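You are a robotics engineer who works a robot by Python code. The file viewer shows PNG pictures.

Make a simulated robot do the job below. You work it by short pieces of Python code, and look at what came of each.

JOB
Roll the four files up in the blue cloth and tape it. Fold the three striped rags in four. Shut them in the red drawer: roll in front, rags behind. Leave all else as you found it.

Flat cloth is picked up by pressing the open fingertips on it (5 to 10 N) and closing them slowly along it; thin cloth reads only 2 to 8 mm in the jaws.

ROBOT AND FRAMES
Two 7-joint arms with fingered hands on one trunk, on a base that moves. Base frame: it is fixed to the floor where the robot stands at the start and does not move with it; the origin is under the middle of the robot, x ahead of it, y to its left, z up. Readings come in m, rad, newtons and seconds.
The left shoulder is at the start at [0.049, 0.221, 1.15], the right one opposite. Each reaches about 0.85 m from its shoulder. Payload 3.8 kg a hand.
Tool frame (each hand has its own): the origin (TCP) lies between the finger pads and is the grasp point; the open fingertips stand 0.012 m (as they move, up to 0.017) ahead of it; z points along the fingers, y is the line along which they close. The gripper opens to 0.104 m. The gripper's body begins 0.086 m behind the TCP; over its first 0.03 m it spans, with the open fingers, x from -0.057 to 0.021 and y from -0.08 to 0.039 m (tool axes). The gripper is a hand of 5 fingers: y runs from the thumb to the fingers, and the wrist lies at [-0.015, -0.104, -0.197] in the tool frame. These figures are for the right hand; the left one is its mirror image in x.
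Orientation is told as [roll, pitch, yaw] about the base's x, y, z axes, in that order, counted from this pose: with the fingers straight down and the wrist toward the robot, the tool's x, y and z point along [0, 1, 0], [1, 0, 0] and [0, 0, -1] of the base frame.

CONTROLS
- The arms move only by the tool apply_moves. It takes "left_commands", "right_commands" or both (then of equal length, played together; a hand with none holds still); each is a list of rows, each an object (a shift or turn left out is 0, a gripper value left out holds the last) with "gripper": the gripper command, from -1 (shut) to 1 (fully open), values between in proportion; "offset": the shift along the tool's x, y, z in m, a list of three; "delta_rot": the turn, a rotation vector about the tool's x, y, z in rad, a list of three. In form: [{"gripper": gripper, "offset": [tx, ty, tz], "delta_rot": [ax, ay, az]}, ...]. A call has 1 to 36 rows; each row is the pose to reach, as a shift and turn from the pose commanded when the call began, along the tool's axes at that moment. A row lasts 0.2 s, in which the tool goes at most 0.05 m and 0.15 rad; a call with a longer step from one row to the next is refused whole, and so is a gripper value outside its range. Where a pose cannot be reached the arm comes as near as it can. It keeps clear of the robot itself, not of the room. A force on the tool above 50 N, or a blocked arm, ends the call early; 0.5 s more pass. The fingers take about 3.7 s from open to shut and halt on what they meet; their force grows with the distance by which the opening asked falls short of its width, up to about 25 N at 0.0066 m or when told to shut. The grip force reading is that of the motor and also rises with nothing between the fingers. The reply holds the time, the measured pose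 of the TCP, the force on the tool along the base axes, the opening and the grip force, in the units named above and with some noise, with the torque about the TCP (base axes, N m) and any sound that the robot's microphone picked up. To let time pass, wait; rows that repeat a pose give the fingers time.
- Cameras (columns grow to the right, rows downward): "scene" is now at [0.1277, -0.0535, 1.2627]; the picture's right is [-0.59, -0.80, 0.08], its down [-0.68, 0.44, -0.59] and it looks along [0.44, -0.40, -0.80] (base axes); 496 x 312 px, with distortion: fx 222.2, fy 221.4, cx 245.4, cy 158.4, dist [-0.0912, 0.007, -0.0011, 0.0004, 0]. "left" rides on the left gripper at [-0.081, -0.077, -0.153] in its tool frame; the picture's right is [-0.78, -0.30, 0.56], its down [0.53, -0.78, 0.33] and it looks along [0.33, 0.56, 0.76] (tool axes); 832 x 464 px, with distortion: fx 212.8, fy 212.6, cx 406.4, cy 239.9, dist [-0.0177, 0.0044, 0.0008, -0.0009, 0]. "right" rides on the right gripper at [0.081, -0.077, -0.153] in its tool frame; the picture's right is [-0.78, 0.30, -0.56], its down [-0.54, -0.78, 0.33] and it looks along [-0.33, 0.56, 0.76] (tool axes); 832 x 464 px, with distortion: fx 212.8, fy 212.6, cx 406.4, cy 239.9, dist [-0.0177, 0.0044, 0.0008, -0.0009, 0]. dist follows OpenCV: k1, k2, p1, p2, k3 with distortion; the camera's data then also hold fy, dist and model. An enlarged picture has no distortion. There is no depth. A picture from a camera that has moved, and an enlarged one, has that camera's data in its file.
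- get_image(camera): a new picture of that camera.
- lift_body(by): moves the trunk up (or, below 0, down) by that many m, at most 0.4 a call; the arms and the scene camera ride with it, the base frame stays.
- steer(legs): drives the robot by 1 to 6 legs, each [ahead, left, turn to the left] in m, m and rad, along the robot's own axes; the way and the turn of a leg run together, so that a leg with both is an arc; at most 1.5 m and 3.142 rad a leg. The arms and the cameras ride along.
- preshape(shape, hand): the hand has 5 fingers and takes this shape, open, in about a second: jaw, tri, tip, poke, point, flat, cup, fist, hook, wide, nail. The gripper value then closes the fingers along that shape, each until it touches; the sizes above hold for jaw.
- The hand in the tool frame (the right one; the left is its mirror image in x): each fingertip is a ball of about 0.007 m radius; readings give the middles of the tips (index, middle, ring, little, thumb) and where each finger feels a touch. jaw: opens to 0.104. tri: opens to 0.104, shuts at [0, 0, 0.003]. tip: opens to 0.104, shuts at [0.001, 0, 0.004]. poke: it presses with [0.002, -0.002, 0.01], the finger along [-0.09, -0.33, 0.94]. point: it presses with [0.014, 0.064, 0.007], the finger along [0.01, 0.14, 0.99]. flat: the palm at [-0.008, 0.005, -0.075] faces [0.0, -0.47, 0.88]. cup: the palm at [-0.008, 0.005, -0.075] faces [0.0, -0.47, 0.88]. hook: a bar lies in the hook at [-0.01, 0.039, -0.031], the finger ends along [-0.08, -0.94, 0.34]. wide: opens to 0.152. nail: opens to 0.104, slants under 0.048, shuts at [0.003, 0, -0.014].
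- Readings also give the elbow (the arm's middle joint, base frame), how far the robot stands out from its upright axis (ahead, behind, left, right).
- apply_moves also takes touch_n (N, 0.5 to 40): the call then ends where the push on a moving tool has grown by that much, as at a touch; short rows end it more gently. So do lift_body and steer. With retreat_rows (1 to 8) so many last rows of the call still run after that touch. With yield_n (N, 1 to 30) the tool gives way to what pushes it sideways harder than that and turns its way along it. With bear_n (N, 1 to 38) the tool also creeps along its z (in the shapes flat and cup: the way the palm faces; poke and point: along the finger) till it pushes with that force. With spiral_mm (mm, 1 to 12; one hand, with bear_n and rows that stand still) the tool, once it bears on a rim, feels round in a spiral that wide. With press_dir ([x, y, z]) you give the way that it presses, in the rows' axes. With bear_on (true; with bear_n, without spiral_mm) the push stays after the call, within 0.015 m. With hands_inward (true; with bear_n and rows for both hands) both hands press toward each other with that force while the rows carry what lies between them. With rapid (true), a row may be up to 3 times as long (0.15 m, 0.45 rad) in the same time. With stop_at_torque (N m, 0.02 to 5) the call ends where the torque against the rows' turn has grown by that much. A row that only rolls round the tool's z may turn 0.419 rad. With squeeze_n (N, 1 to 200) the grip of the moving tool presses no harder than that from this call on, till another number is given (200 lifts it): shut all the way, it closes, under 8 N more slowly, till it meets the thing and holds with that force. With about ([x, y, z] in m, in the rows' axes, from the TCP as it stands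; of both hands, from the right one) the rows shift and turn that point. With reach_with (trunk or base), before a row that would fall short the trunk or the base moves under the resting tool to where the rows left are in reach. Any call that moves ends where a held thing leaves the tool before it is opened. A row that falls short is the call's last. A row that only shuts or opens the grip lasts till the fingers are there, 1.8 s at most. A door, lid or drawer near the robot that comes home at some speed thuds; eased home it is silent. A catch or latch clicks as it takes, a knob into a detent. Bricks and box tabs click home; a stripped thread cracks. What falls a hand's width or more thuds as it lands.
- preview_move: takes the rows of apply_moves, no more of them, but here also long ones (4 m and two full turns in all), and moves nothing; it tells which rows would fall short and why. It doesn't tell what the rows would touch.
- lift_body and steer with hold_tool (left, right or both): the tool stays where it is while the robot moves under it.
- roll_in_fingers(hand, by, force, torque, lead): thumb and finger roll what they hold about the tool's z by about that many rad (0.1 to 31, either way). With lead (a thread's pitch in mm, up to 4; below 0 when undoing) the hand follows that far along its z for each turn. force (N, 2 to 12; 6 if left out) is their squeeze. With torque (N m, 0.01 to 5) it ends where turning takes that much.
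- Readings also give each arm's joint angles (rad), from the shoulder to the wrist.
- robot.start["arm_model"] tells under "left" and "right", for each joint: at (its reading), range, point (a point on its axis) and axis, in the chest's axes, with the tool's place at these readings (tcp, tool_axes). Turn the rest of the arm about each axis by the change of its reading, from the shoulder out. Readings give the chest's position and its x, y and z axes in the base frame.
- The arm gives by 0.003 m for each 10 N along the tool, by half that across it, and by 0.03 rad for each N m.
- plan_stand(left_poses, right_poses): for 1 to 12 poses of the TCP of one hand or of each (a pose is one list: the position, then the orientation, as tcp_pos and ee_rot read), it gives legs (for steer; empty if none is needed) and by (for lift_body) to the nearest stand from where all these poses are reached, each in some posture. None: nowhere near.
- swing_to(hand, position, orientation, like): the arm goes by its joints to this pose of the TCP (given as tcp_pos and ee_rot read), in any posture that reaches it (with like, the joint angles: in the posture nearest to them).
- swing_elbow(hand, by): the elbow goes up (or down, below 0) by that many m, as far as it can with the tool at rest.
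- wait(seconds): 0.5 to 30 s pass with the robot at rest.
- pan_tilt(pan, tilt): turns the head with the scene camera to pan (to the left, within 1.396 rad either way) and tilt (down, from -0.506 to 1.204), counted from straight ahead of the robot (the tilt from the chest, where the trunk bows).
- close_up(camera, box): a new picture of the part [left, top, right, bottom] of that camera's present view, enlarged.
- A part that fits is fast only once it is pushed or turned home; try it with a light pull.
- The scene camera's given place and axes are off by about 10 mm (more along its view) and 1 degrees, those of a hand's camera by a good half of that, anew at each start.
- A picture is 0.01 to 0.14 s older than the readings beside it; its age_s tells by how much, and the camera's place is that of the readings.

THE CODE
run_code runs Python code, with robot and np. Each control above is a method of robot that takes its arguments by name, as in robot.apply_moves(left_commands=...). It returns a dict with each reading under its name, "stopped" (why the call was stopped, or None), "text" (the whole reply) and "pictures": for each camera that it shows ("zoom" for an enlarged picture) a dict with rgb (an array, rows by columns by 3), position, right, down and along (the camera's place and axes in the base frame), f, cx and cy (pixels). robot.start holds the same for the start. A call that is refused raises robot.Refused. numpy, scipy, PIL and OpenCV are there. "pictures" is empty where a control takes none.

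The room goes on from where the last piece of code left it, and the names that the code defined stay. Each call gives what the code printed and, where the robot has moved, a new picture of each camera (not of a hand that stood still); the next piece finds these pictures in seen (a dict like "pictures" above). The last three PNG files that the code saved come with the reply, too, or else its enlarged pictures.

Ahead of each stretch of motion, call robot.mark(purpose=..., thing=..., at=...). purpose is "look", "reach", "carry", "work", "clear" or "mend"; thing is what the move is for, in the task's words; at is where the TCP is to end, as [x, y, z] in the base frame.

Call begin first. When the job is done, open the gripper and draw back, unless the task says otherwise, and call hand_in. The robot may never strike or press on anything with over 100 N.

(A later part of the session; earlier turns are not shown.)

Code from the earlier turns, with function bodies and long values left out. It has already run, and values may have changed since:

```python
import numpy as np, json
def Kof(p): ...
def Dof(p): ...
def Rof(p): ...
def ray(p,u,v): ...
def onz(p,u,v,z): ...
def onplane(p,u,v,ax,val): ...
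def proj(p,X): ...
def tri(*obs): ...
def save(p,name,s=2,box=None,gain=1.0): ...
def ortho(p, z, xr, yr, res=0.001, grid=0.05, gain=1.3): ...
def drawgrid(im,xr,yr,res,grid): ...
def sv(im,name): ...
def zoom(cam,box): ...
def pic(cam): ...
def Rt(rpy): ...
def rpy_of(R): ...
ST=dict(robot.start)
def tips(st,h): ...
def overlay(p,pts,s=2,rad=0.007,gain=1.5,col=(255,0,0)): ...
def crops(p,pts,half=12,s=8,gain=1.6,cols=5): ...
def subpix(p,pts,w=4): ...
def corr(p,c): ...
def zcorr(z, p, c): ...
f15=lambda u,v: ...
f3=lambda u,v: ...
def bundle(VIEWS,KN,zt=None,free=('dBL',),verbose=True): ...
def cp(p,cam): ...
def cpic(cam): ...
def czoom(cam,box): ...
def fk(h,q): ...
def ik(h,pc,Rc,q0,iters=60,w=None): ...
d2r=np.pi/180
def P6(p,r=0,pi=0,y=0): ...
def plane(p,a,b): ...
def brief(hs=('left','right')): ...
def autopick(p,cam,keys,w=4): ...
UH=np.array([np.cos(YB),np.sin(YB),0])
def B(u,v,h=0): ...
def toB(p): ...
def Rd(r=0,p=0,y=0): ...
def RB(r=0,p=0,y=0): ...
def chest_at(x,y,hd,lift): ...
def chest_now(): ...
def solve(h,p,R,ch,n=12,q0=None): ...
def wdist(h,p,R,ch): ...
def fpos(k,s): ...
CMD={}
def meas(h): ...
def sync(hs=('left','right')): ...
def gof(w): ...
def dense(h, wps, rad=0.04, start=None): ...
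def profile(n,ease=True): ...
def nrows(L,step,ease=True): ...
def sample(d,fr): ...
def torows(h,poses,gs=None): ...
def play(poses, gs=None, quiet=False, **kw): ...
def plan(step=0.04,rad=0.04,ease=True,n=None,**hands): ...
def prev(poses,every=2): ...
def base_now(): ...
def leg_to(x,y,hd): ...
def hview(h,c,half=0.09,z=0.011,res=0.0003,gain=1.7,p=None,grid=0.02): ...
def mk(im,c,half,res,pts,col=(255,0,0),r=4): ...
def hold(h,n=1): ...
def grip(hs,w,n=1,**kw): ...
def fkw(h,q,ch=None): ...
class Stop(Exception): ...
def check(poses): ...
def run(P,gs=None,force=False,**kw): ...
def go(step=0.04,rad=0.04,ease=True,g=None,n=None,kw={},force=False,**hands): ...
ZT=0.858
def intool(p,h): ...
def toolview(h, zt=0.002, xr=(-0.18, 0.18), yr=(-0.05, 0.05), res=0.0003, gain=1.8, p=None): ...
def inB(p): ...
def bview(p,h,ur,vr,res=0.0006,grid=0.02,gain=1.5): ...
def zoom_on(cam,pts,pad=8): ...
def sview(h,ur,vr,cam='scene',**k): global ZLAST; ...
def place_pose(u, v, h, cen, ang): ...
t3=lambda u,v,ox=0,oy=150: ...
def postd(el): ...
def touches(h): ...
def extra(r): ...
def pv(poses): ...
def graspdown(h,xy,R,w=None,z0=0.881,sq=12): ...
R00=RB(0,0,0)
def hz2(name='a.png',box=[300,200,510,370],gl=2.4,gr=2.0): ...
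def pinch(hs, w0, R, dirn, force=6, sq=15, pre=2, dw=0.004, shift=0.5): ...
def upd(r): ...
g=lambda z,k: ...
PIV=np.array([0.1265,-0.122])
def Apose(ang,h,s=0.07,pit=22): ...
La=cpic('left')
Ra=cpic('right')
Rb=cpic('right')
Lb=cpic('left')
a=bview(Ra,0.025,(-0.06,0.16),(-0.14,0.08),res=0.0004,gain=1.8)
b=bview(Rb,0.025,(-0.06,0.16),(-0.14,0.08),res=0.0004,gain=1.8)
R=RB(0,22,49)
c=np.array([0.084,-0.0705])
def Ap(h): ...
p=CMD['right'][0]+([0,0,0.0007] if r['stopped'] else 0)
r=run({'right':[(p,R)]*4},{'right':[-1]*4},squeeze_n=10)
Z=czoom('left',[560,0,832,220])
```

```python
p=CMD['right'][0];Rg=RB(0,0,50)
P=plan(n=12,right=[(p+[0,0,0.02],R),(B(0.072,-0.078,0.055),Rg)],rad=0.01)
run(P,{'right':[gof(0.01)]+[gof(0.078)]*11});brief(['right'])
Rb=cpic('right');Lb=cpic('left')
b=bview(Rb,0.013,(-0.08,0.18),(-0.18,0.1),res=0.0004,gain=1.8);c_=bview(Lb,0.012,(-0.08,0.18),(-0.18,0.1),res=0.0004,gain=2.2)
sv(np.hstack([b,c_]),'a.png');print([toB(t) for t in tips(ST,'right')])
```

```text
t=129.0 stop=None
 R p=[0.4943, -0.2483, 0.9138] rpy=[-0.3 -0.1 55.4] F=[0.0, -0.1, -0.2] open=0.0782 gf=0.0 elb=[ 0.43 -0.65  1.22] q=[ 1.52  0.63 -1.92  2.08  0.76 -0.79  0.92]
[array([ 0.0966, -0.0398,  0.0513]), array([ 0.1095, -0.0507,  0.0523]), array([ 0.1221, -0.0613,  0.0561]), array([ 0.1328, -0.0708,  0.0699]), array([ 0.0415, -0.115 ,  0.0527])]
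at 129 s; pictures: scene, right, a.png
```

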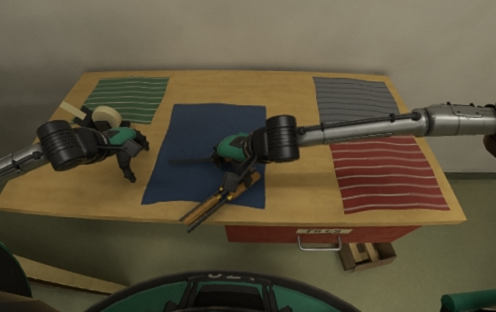

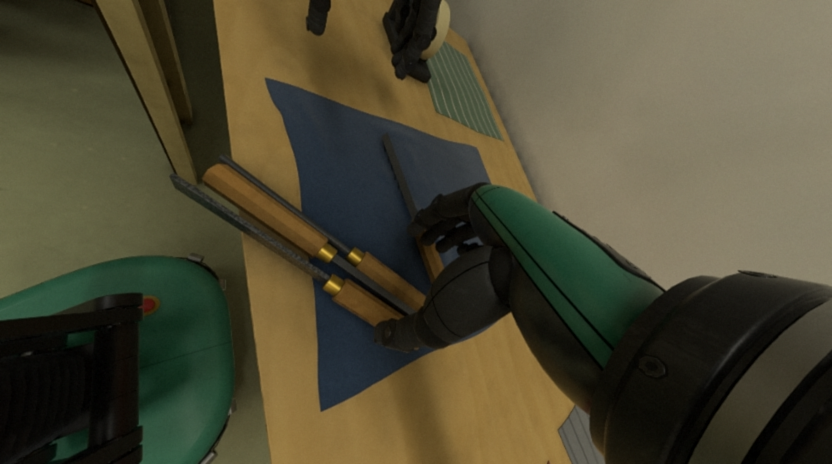

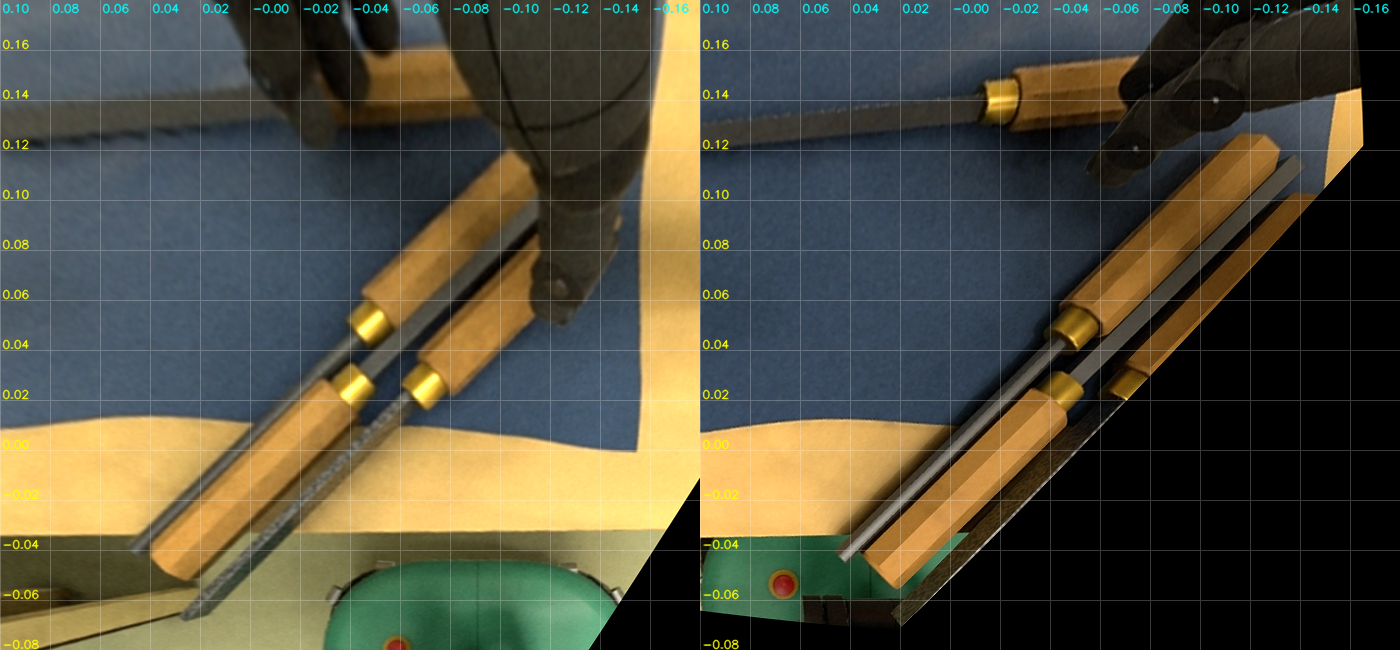

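```python
Rg=RB(0,0,48.5);c=np.array([0.0595,-0.080]);hz=0.8752-ZT
robot.mark(purpose='mend',thing='files (turn them back square)',at=list(B(0.12,-0.047,hz)))
go(step=0.015,right=[(B(c[0],c[1],0.04),Rg),(B(c[0],c[1],0.022),Rg)],g={'right':0.07},rad=0.01)
r=go(step=0.003,right=[(B(c[0],c[1],hz-0.001),Rg)],ease=False,kw=dict(touch_n=1.5));brief(['right'])
p=CMD['right'][0]+([0,0,0.0015] if r['stopped'] else 0)
r=run({'right':[(p,Rg)]*7},{'right':[gof(w) for w in(0.064,0.058,0.053,0.048,0.043,0.036,0.036)]},squeeze_n=7);brief(['right']);print(ST.get('right_touch'))
Rb=cpic('right');sv(bview(Rb,0.013,(-0.08,0.18),(-0.18,0.1),res=0.0004,gain=1.8),'a.png')
```

```text
t=130.8 stop=None
 R p=[0.481, -0.2517, 0.8745] rpy=[ 0.   0.3 54.1] F=[0.1, -0.2, -0.3] open=0.0706 gf=0.1 elb=[ 0.42 -0.65  1.19] q=[ 1.41  0.62 -1.94  2.06  0.61 -0.79  0.99]
  > left_mean force: [-0.02, 0.01, 0.03]
  > right_mean force: [0.11, -0.13, -0.65]
t=138.6 stop=None
 R p=[0.4812, -0.2515, 0.8742] rpy=[ 0.   0.2 54.1] F=[0.0, 0.1, -0.6] open=0.0435 gf=6.8 elb=[ 0.42 -0.65  1.19] q=[ 1.41  0.62 -1.94  2.06  0.61 -0.79  0.99]
[[0.0066, 0.0253, 0.0042], [-0.0096, 0.024, 0.0031], [-0.0268, 0.022, 0.0007], None, [-0.0006, -0.0221, 0.0028]]
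at 140 s; pictures: scene, right, a.png
```

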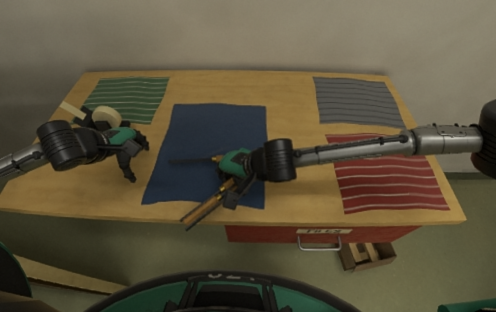

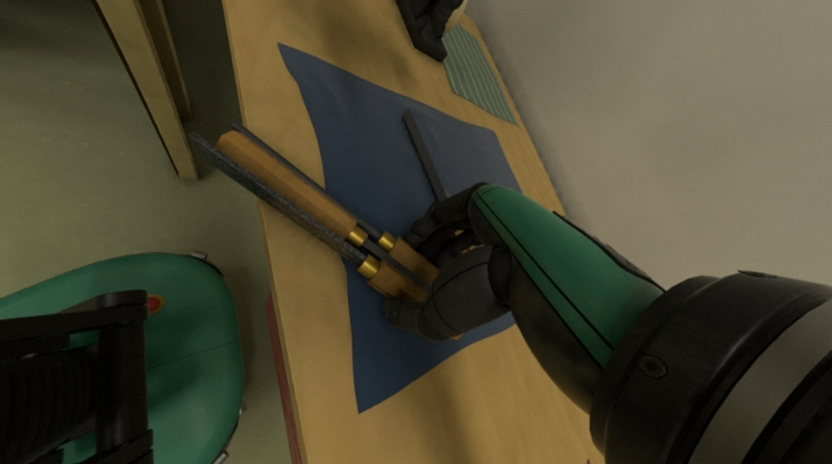

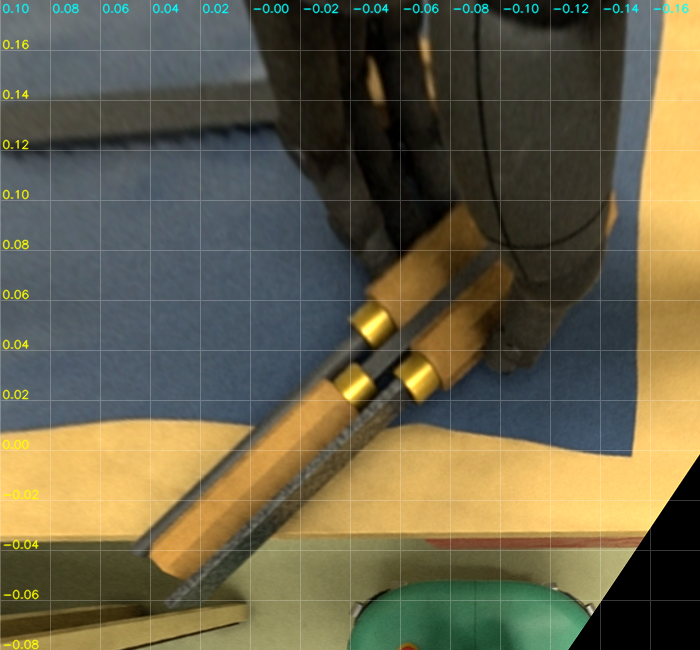

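```python
h1=hz+0.001
go(step=0.014,right=[(B(0.06,-0.078,h1),RB(0,0,46)),(B(0.078,-0.056,h1),RB(0,0,18)),(B(0.095,-0.048,h1),RB(0,0,4)),(B(0.133,-0.047,h1),RB(0,0,3.5))],rad=0.015);brief(['right']);print(ST.get('right_touch'))
Rb=cpic('right');Lb=cpic('left')
b=bview(Rb,0.013,(-0.02,0.24),(-0.18,0.18),res=0.0005,gain=1.8);c_=bview(Lb,0.012,(-0.02,0.24),(-0.18,0.18),res=0.0005,gain=2.2)
sv(np.hstack([b,c_]),'a.png')
```

```text
t=146.5 stop=None
 R p=[0.5512, -0.211, 0.8761] rpy=[-0.2 -0.1  9.3] F=[-0.5, 0.0, -1.9] open=0.0420 gf=7.1 elb=[ 0.44 -0.56  1.15] q=[ 1.25  0.31 -1.73  1.76  0.51 -1.35  1.59]
[[0.0063, 0.0251, 0.0036], [-0.011, 0.0238, 0.0046], [-0.027, 0.0233, 0.0005], None, [-0.0012, -0.024, 0.0029]]
at 148 s; pictures: scene, right, a.png
```

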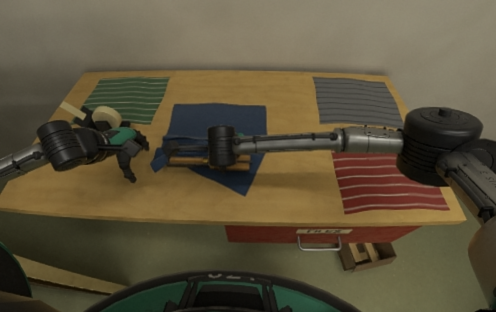

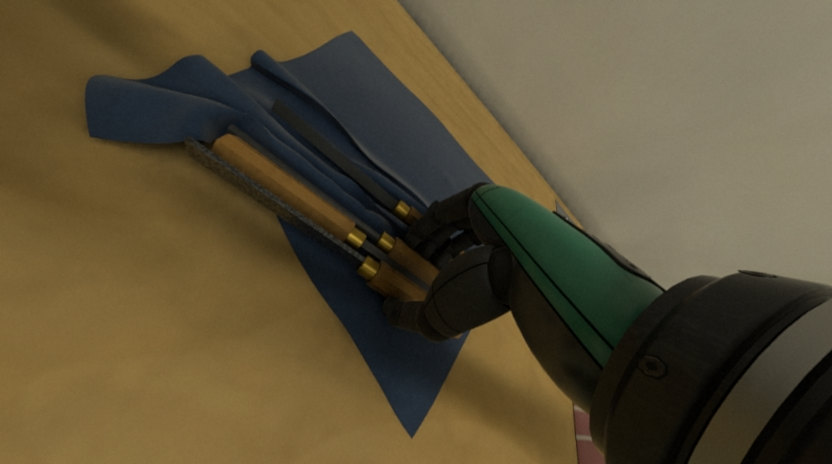

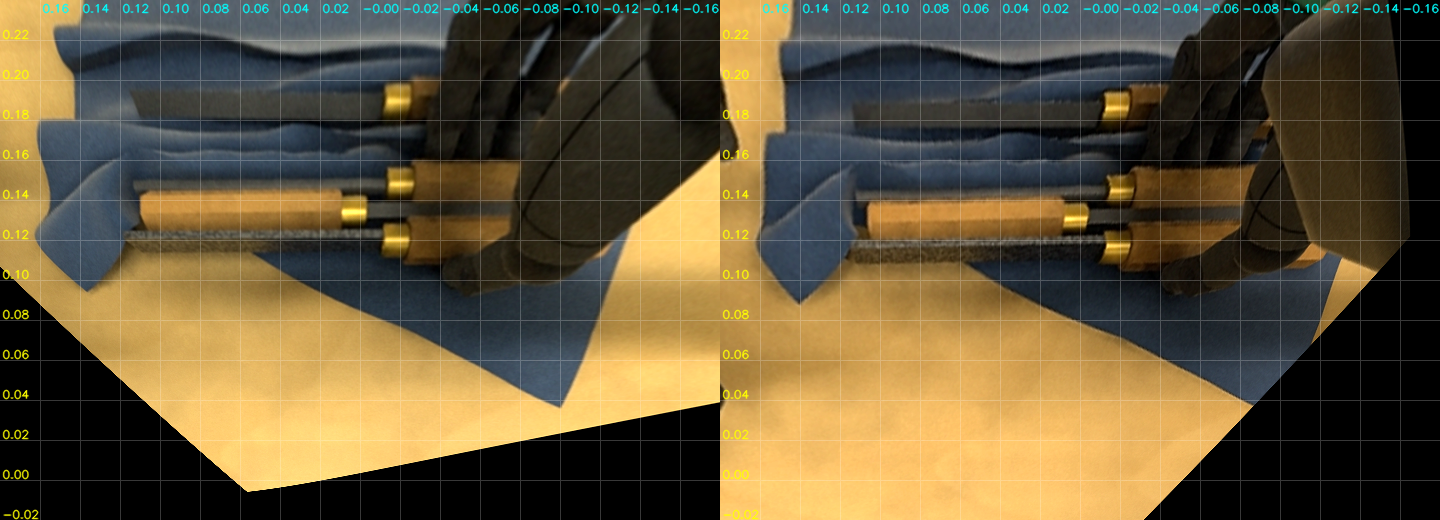

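```python
Z=czoom('right',[70,20,500,300]);save(Z,'a.png',1.6,gain=2.2)
Z=czoom('left',[400,20,832,300]);save(Z,'b.png',1.6,gain=2.6)
sv(sview(0.004,(-0.04,0.42),(-0.22,0.22),res=0.0005,gain=2),'c.png')
```

```text
at 154 s; pictures: a.png, b.png, c.png
```

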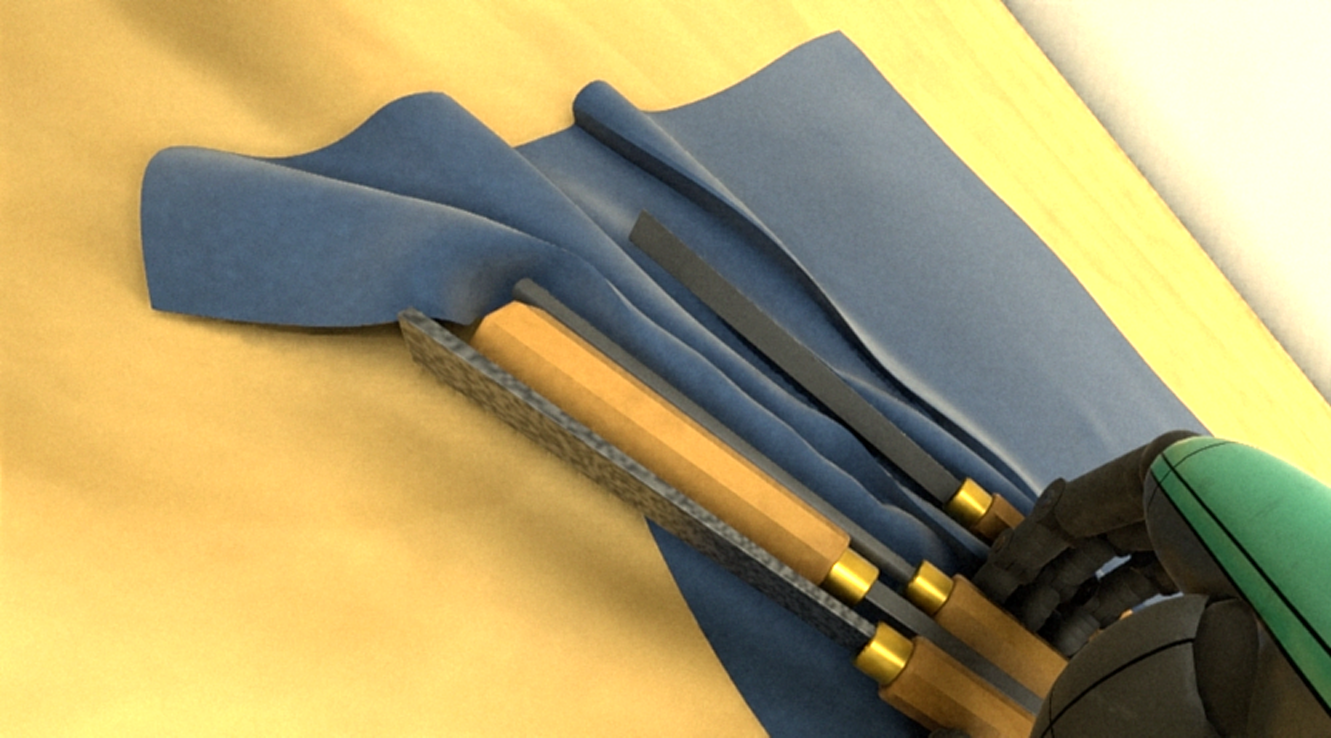

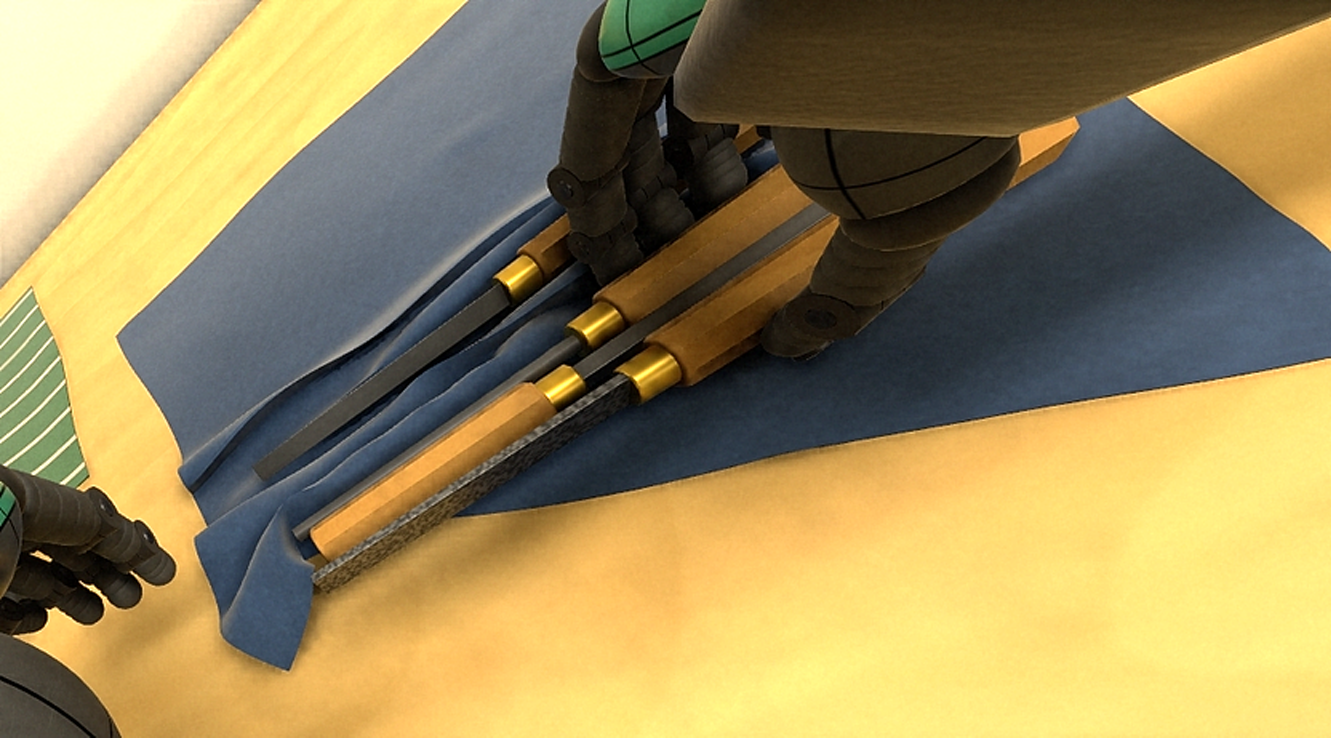

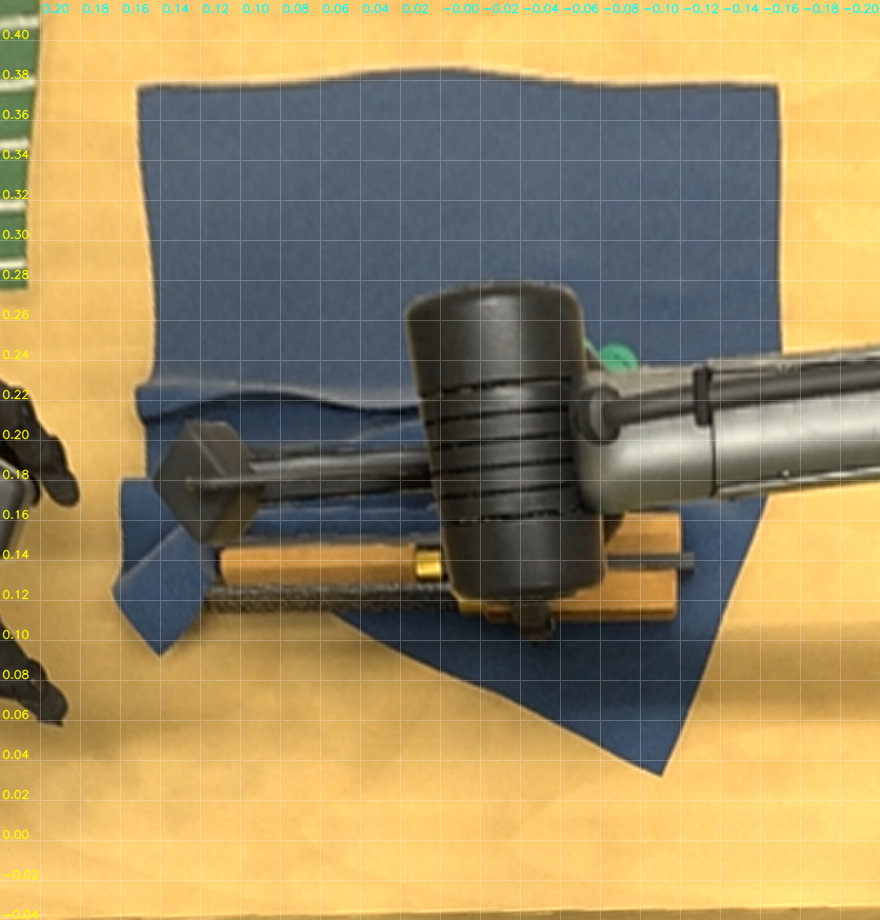

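```python
robot.mark(purpose='mend',thing='blue cloth (rucked; lift the files off)',at=list(B(0.27,-0.12,0.06)))
p,Rr=CMD['right']
r=run({'right':[(p,Rr),(p+[0,0,0.004],Rr),(p+[0,0,0.012],Rr),(p+[0,0,0.024],Rr)]},{'right':[gof(0.03)]*4},squeeze_n=12);brief(['right']);print(ST.get('right_touch'))
if not r['stopped'] and ST['right_opening']>0.036:
    go(step=0.025,right=[(p+[0,0,0.048],None),(B(0.27,-0.11,0.062),None)],rad=0.015);brief(['right']);print(ST.get('right_touch'))
Lb=cpic('left')
sv(np.hstack([sview(0.004,(-0.04,0.30),(-0.2,0.2),res=0.0006,gain=2),bview(Lb,0.003,(-0.04,0.30),(-0.2,0.2),res=0.0006,gain=2.4)]),'a.png')
```

```text
t=161.2 stop=None
 R p=[0.5519, -0.2115, 0.8993] rpy=[-0.3 -0.1  9.2] F=[0.0, -0.1, -2.5] open=0.0418 gf=11.4 elb=[ 0.44 -0.57  1.16] q=[ 1.28  0.32 -1.7   1.79  0.54 -1.39  1.57]
[[0.007, 0.0248, 0.0038], [-0.0112, 0.0242, 0.0034], [-0.027, 0.0232, 0.0001], None, [-0.0001, -0.0229, 0.0026]]
t=164.1 stop=None
 R p=[0.6941, -0.2604, 0.9197] rpy=[-0.3  0.   9.3] F=[-0.1, 0.2, -2.5] open=0.0418 gf=12.0 elb=[ 0.44 -0.58  1.18] q=[ 1.36  0.37 -1.62  1.43  0.74 -1.11  1.22]
[[0.0064, 0.0255, 0.0043], [-0.0108, 0.0246, 0.0032], [-0.0262, 0.0233, -0.0002], None, [-0.0003, -0.0236, 0.004]]
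at 167 s; pictures: scene, right, a.png
```

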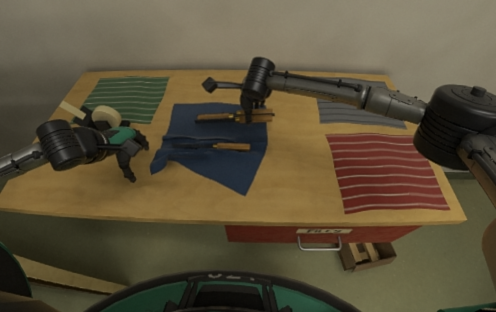

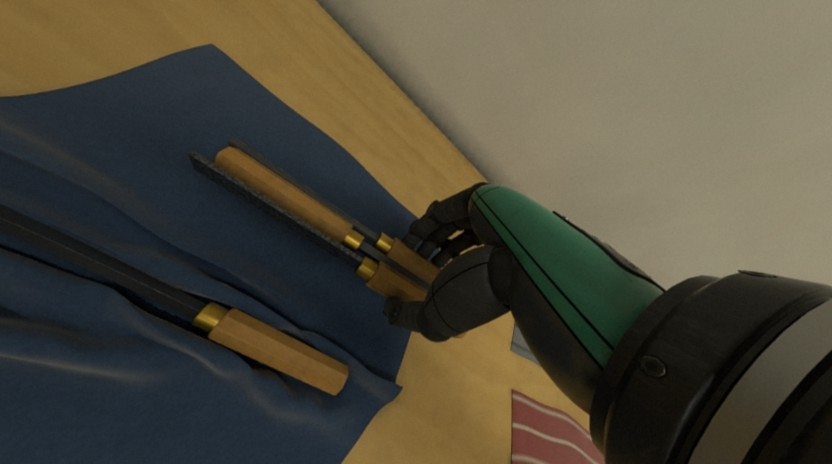

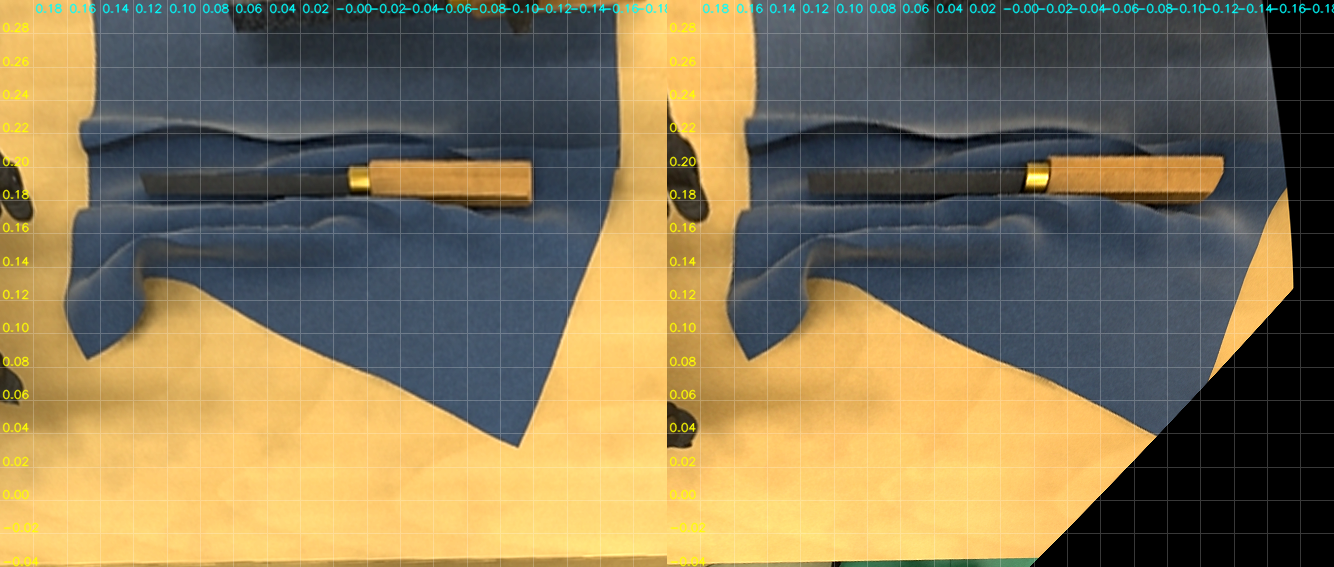

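```python
def padpose(h,u,v,hh,yaw,pit=8,w=0.04,roll=7):
    s=1 if h=='left' else -1
    R=RB(-s*roll,pit,yaw);return B(u,v,hh+0.007)-R@np.array([s*0.011,w/2+0.0078,0.0038]),R
robot.mark(purpose='mend',thing='blue cloth (pull it flat)',at=list(padpose('left',0.024,0.043,0.001,0)[0]))
go(step=0.035,left=[padpose('left',0.12,0.08,0.06,-20),padpose('left',0.132,0.061,0.03,-26),padpose('left',0.132,0.061,0.008,-26)],g={'left':0.04},rad=0.015)
r=go(step=0.002,left=[padpose('left',0.132,0.061,-0.004,-26)],ease=False,kw=dict(touch_n=1.5));brief(['left']);print(ST['left_touch'],[toB(t) for t in tips(ST,'left')])
hl=toB(CMD['left'][0])[2]-toB(padpose('left',0.132,0.061,0,-26)[0])[2];print('touch h',hl)
P=plan(step=0.012,left=[padpose('left',0.08,0.055,hl,-13),padpose('left',0.022,0.044,hl,0)],rad=0.02)
P['left']=hold('left',2)+P['left']
r=run(P,bear_n=2.5);brief();print(ST['left_touch'])
sv(sview(0.004,(-0.04,0.42),(-0.22,0.22),res=0.0006,gain=2),'a.png')
```

```text
> stopped in row 7 (left hand): the force on the tool changed by as much as was asked; the commanded pose now lies on the row's line, as far along as the tool got
t=172.4 stop=stopped in row 7 (left hand): the force on the tool changed by as much as was asked; the commanded pose now lies on the row's line, as far along as the tool got
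 L p=[0.5124, -0.1043, 0.8734] rpy=[ -6.8   8.  -20.8] F=[0.0, 0.1, 0.3] open=0.0394 gf=0.0 elb=[0.18 0.14 1.08] q=[ 0.34  0.92 -0.64  2.04  0.85 -1.12  0.35]
None [array([0.1237, 0.0453, 0.0082]), array([0.1311, 0.0602, 0.0065]), array([0.1401, 0.076 , 0.0075]), array([0.1504, 0.0891, 0.0175]), array([0.0778, 0.0749, 0.016 ])]
touch h -0.0005314984100950326
t=176.7 stop=None
 L p=[0.4076, -0.1432, 0.8748] rpy=[-7.2  8.1  5. ] F=[0.1, 0.2, 0.1] open=0.0393 gf=0.0 elb=[0.12 0.14 1.07] q=[-0.01  0.95 -0.63  2.45  0.3  -1.33  1.08]
 R p=[0.6945, -0.2611, 0.9188] rpy=[-0.3 -0.1  9.3] F=[-0.1, 0.0, -2.4] open=0.0418 gf=12.2 elb=[ 0.44 -0.58  1.18] q=[ 1.36  0.37 -1.62  1.43  0.73 -1.11  1.22]
None
at 179 s; pictures: scene, left, a.png
```

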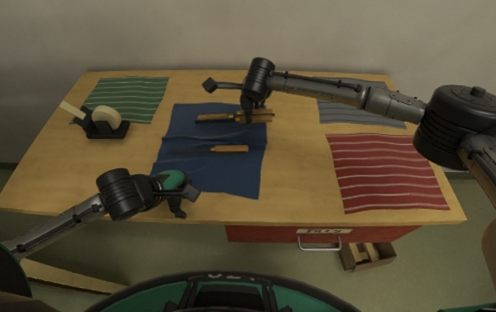

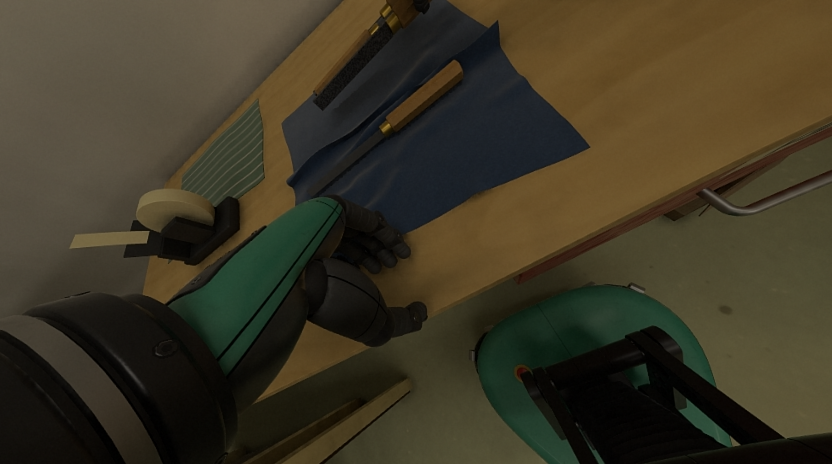

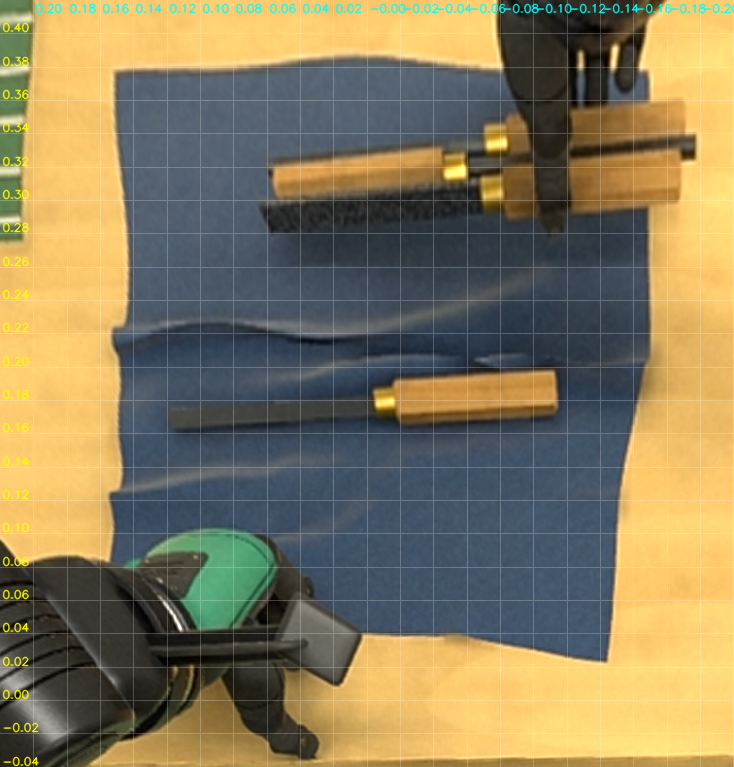

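```python
p=CMD['left'][0]
robot.mark(purpose='clear',thing='blue cloth',at=list(B(0.07,0.19,0.07)))
go(step=0.04,left=[(p+[0.005,0,0.04],None),(B(0.07,0.19,0.075),R00)],rad=0.02);brief(['left'])
Lb=cpic('left')
sv(np.hstack([sview(0.004,(-0.04,0.30),(-0.2,0.2),res=0.0006,gain=2),bview(Lb,0.003,(-0.04,0.30),(-0.2,0.2),res=0.0006,gain=2.4)]),'a.png')
sv(toolview('right',0.002),'b.png')
```

```text
t=181.9 stop=None
 L p=[0.4683, 0.0197, 0.9328] rpy=[0.  0.1 5.1] F=[0.0, 0.0, -0.1] open=0.0393 gf=0.1 elb=[0.13 0.2  1.28] q=[-0.18  1.72 -0.27  2.36  0.61 -0.79  1.26]
at 186 s; pictures: scene, left, a.png, b.png
```

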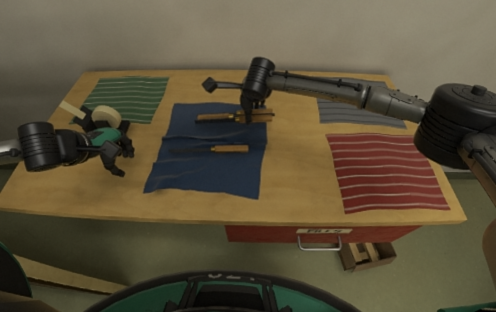

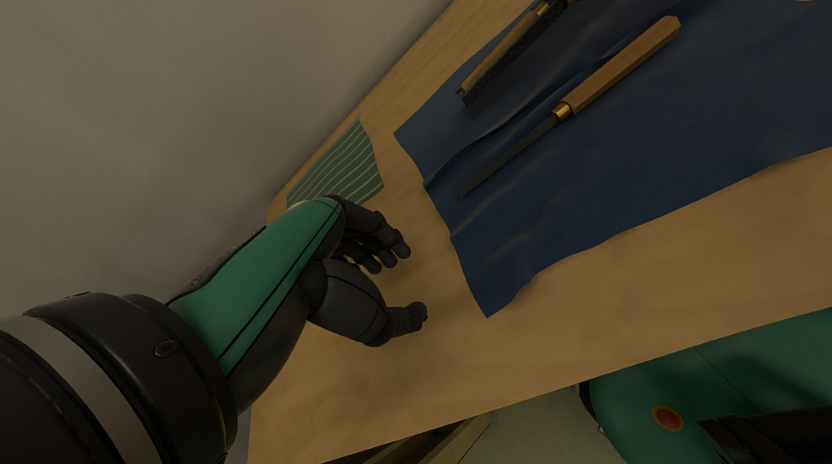

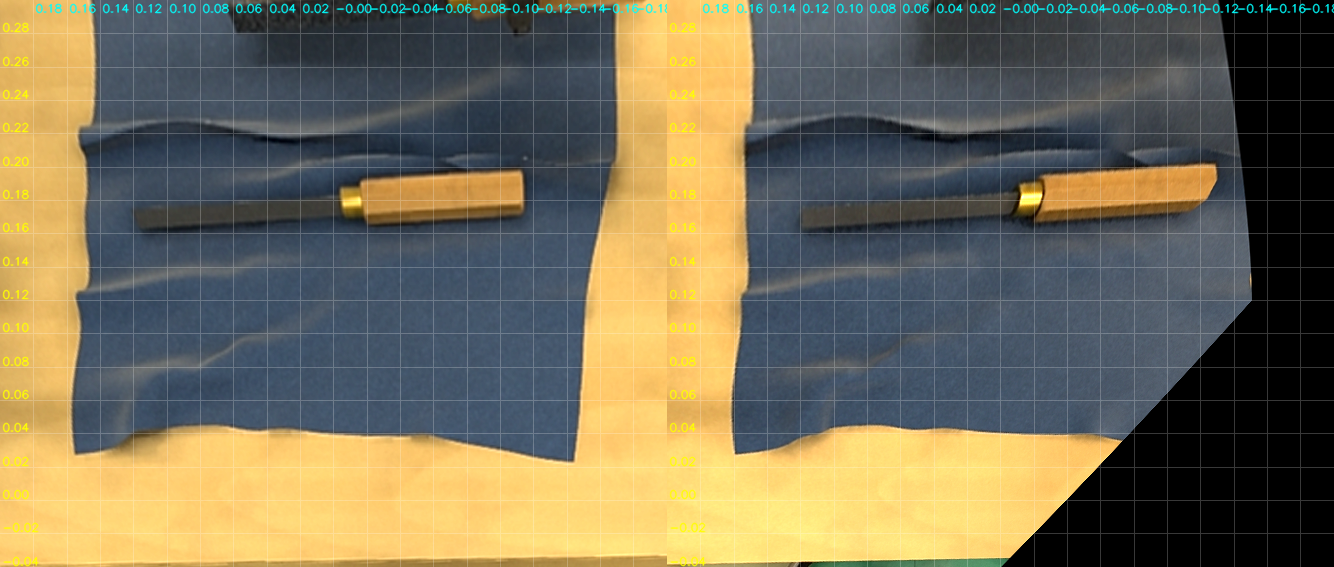

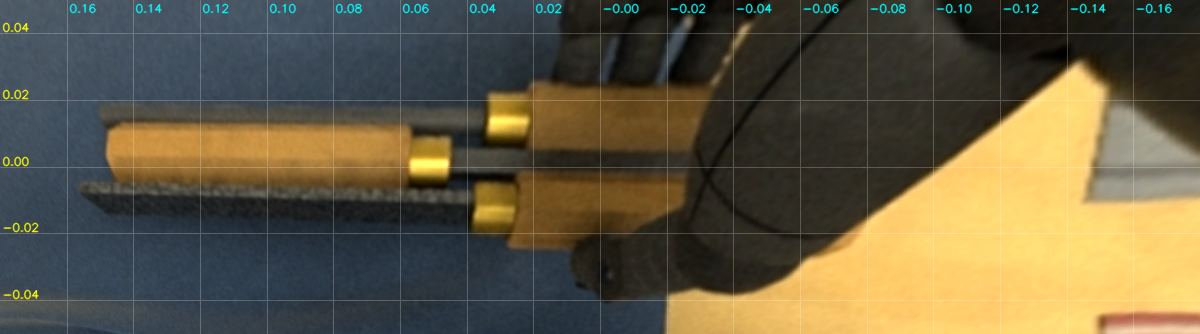

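```python
pl,Rl=place_pose(0.133,0.005,0.03,(0.042,0.002),4.5)
robot.mark(purpose='carry',thing='files',at=list(pl-[0,0,0.013]))
go(step=0.025,right=[(pl+[0,0,0.03],Rl),(pl,Rl)],rad=0.015)
r=go(step=0.003,right=[(pl-[0,0,0.018],Rl)],ease=False,kw=dict(touch_n=2.5));brief(['right']);print(toB(CMD['right'][0]))
p=CMD['right'][0]
robot.mark(purpose='work',thing='files (draw together)',at=list(B(0.145,-0.045,0.019)))
run({'right':[(p-UH*d+[0,0,0.001],Rl) for d in(0.001,0.003,0.004)]},{'right':[gof(w) for w in(0.047,0.051,0.053)]})
Rg=RB(0,0,4)
P=plan(n=10,right=[(p-UH*0.004+[0,0,0.032],Rl),(B(0.152,-0.045,0.05),Rg)],rad=0.008)
run(P,{'right':[gof(0.053)]*3+[gof(0.096)]*7});brief(['right'])
sv(bview(cpic('right'),0.013,(0.02,0.26),(-0.18,0.18),res=0.0003),'a.png');print([toB(t) for t in tips(ST,'right')])
```

```text
> stopped in row 4 (right hand): the force on the tool changed by as much as was asked; the commanded pose now lies on the row's line, as far along as the tool got
t=190.9 stop=stopped in row 4 (right hand): the force on the tool changed by as much as was asked; the commanded pose now lies on the row's line, as far along as the tool got
 R p=[0.5522, -0.2014, 0.8823] rpy=[-0.4 -0.2 10.1] F=[-0.2, -0.2, -2.1] open=0.0415 gf=12.0 elb=[ 0.44 -0.55  1.15] q=[ 1.26  0.28 -1.72  1.74  0.52 -1.35  1.57]
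[ 0.1338 -0.0373  0.0243]
t=195.1 stop=None
 R p=[0.5705, -0.208, 0.9083] rpy=[-0.3 -0.2  9.6] F=[-0.1, -0.2, -0.2] open=0.0959 gf=0.1 elb=[ 0.44 -0.56  1.16] q=[ 1.28  0.31 -1.66  1.74  0.57 -1.37  1.51]
[array([ 0.2058, -0.0357,  0.0461]), array([ 0.2073, -0.0523,  0.0461]), array([ 0.2085, -0.0692,  0.0512]), array([ 0.2085, -0.0846,  0.0672]), array([ 0.0962, -0.0503,  0.048 ])]
at 195 s; pictures: scene, right, a.png
```

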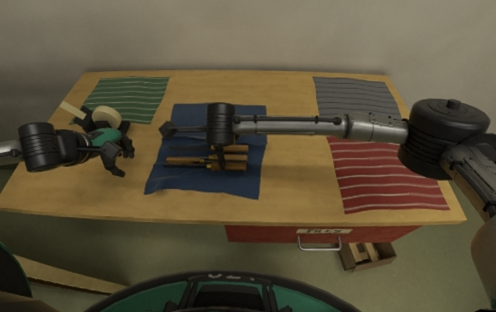

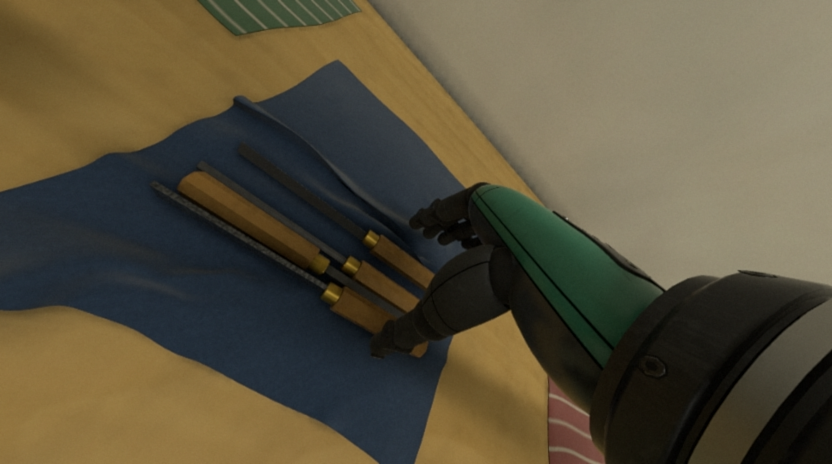

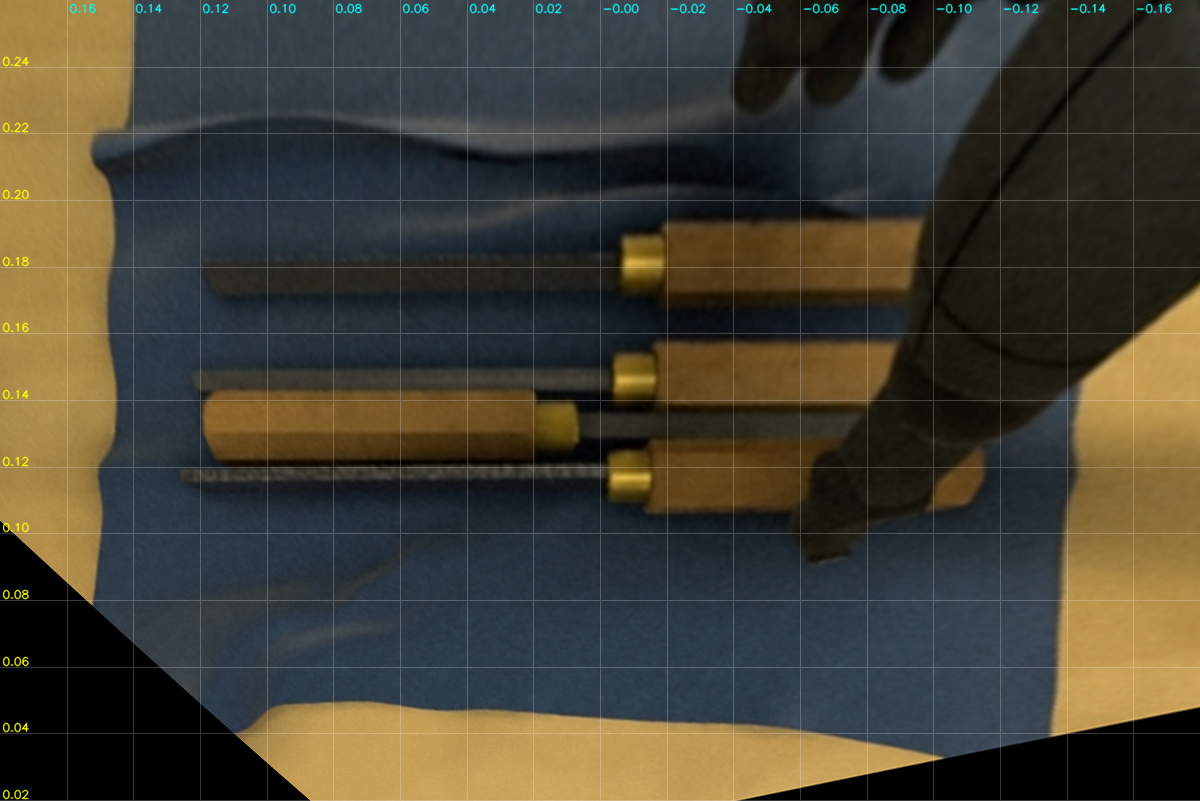

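```python
hz=0.8765-ZT
go(step=0.015,right=[(B(0.152,-0.045,hz),Rg)])
n=6;ws=np.linspace(0.091,0.065,n);us=np.linspace(0.151,0.143,n)
r=run({'right':[(B(u,-0.045,hz),Rg) for u in us]+[(B(us[-1],-0.045,hz),Rg)]},{'right':[gof(w) for w in ws]+[gof(0.065)]},squeeze_n=10);brief(['right']);print(ST.get('right_touch'))
sv(bview(cpic('right'),0.013,(0.02,0.26),(-0.18,0.18),res=0.0003),'a.png')
```

```text
t=198.0 stop=None
 R p=[0.5612, -0.209, 0.8767] rpy=[-0.3 -0.2  9.6] F=[-0.8, -0.3, 0.4] open=0.0731 gf=10.3 elb=[ 0.43 -0.56  1.14] q=[ 1.24  0.3  -1.71  1.72  0.51 -1.33  1.55]
[None, None, None, None, [-0.0001, -0.0301, 0.0046]]
at 199 s; pictures: scene, right, a.png
```

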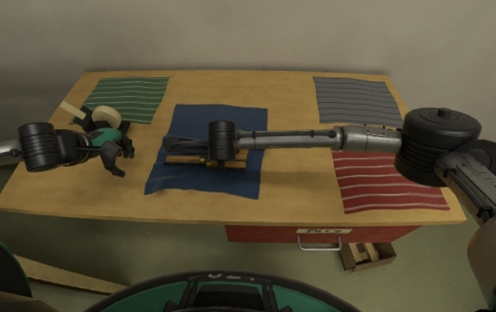

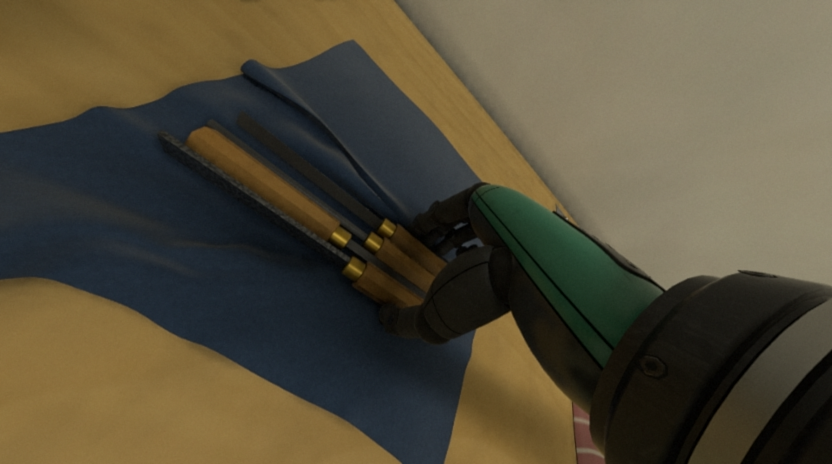

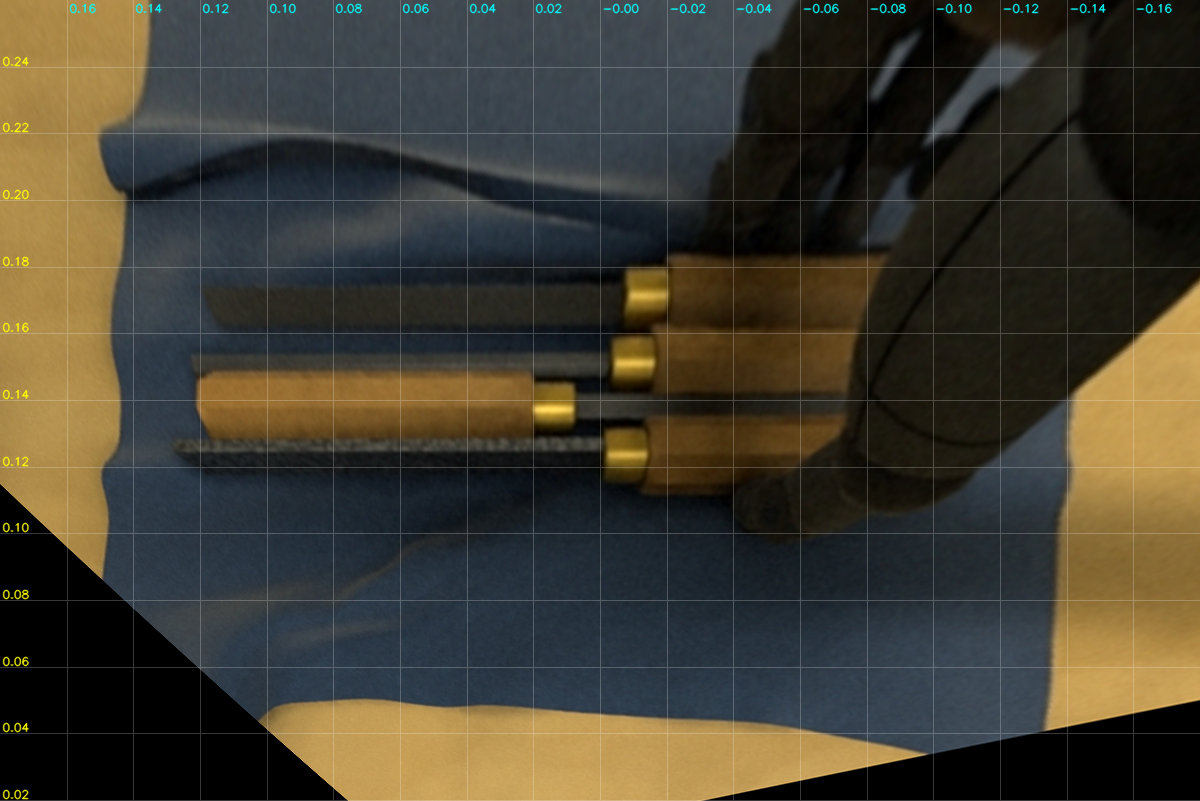

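```python
robot.mark(purpose='clear',thing='files',at=list(B(0.08,-0.14,0.08)))
p=CMD['right'][0]
run({'right':[(p+UH*0.002+[0,0,d],Rg) for d in(0.0,0.002,0.006)]},{'right':[gof(w) for w in(0.078,0.082,0.084)]})
go(step=0.04,right=[(p+UH*0.002+[0,0,0.045],None),(B(0.08,-0.15,0.085),R00)],rad=0.02)
robot.mark(purpose='reach',thing='blue cloth',at=list(B(-0.04,-0.13,0.03)))
for h in('right','left'):
    r=upd(robot.preshape(shape='flat',hand=h));extra(r)
brief();print(ST['left_fingertips'],ST['right_fingertips'])
sv(sview(0.004,(-0.04,0.42),(-0.22,0.22),res=0.0006,gain=2),'a.png')
```

```text
t=203.1 stop=None
 L p=[0.4681, 0.0193, 0.9328] rpy=[0.1 0.1 5.1] F=[0.1, 0.0, 0.2] open=0.0961 gf=0.1 elb=[0.13 0.2  1.28] q=[-0.19  1.71 -0.26  2.36  0.61 -0.79  1.25]
 R p=[0.5092, -0.3194, 0.944] rpy=[-0.1  0.   5.8] F=[0.0, 0.1, -0.3] open=0.0961 gf=0.0 elb=[ 0.41 -0.67  1.18] q=[ 1.33  0.7  -1.68  2.24  0.56 -1.5   1.62]
[[-0.0105, 0.0933, -0.0202], [0.0106, 0.1021, -0.015], [0.0327, 0.0935, -0.0195], [0.0538, 0.0724, -0.0326], [-0.0455, 0.0532, -0.0453]] [[0.0121, 0.0964, -0.0248], [-0.0102, 0.1058, -0.0183], [-0.0335, 0.098, -0.0244], [-0.0546, 0.0761, -0.0357], [0.0412, 0.0569, -0.0466]]
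at 203 s; pictures: scene, right, left, a.png
```

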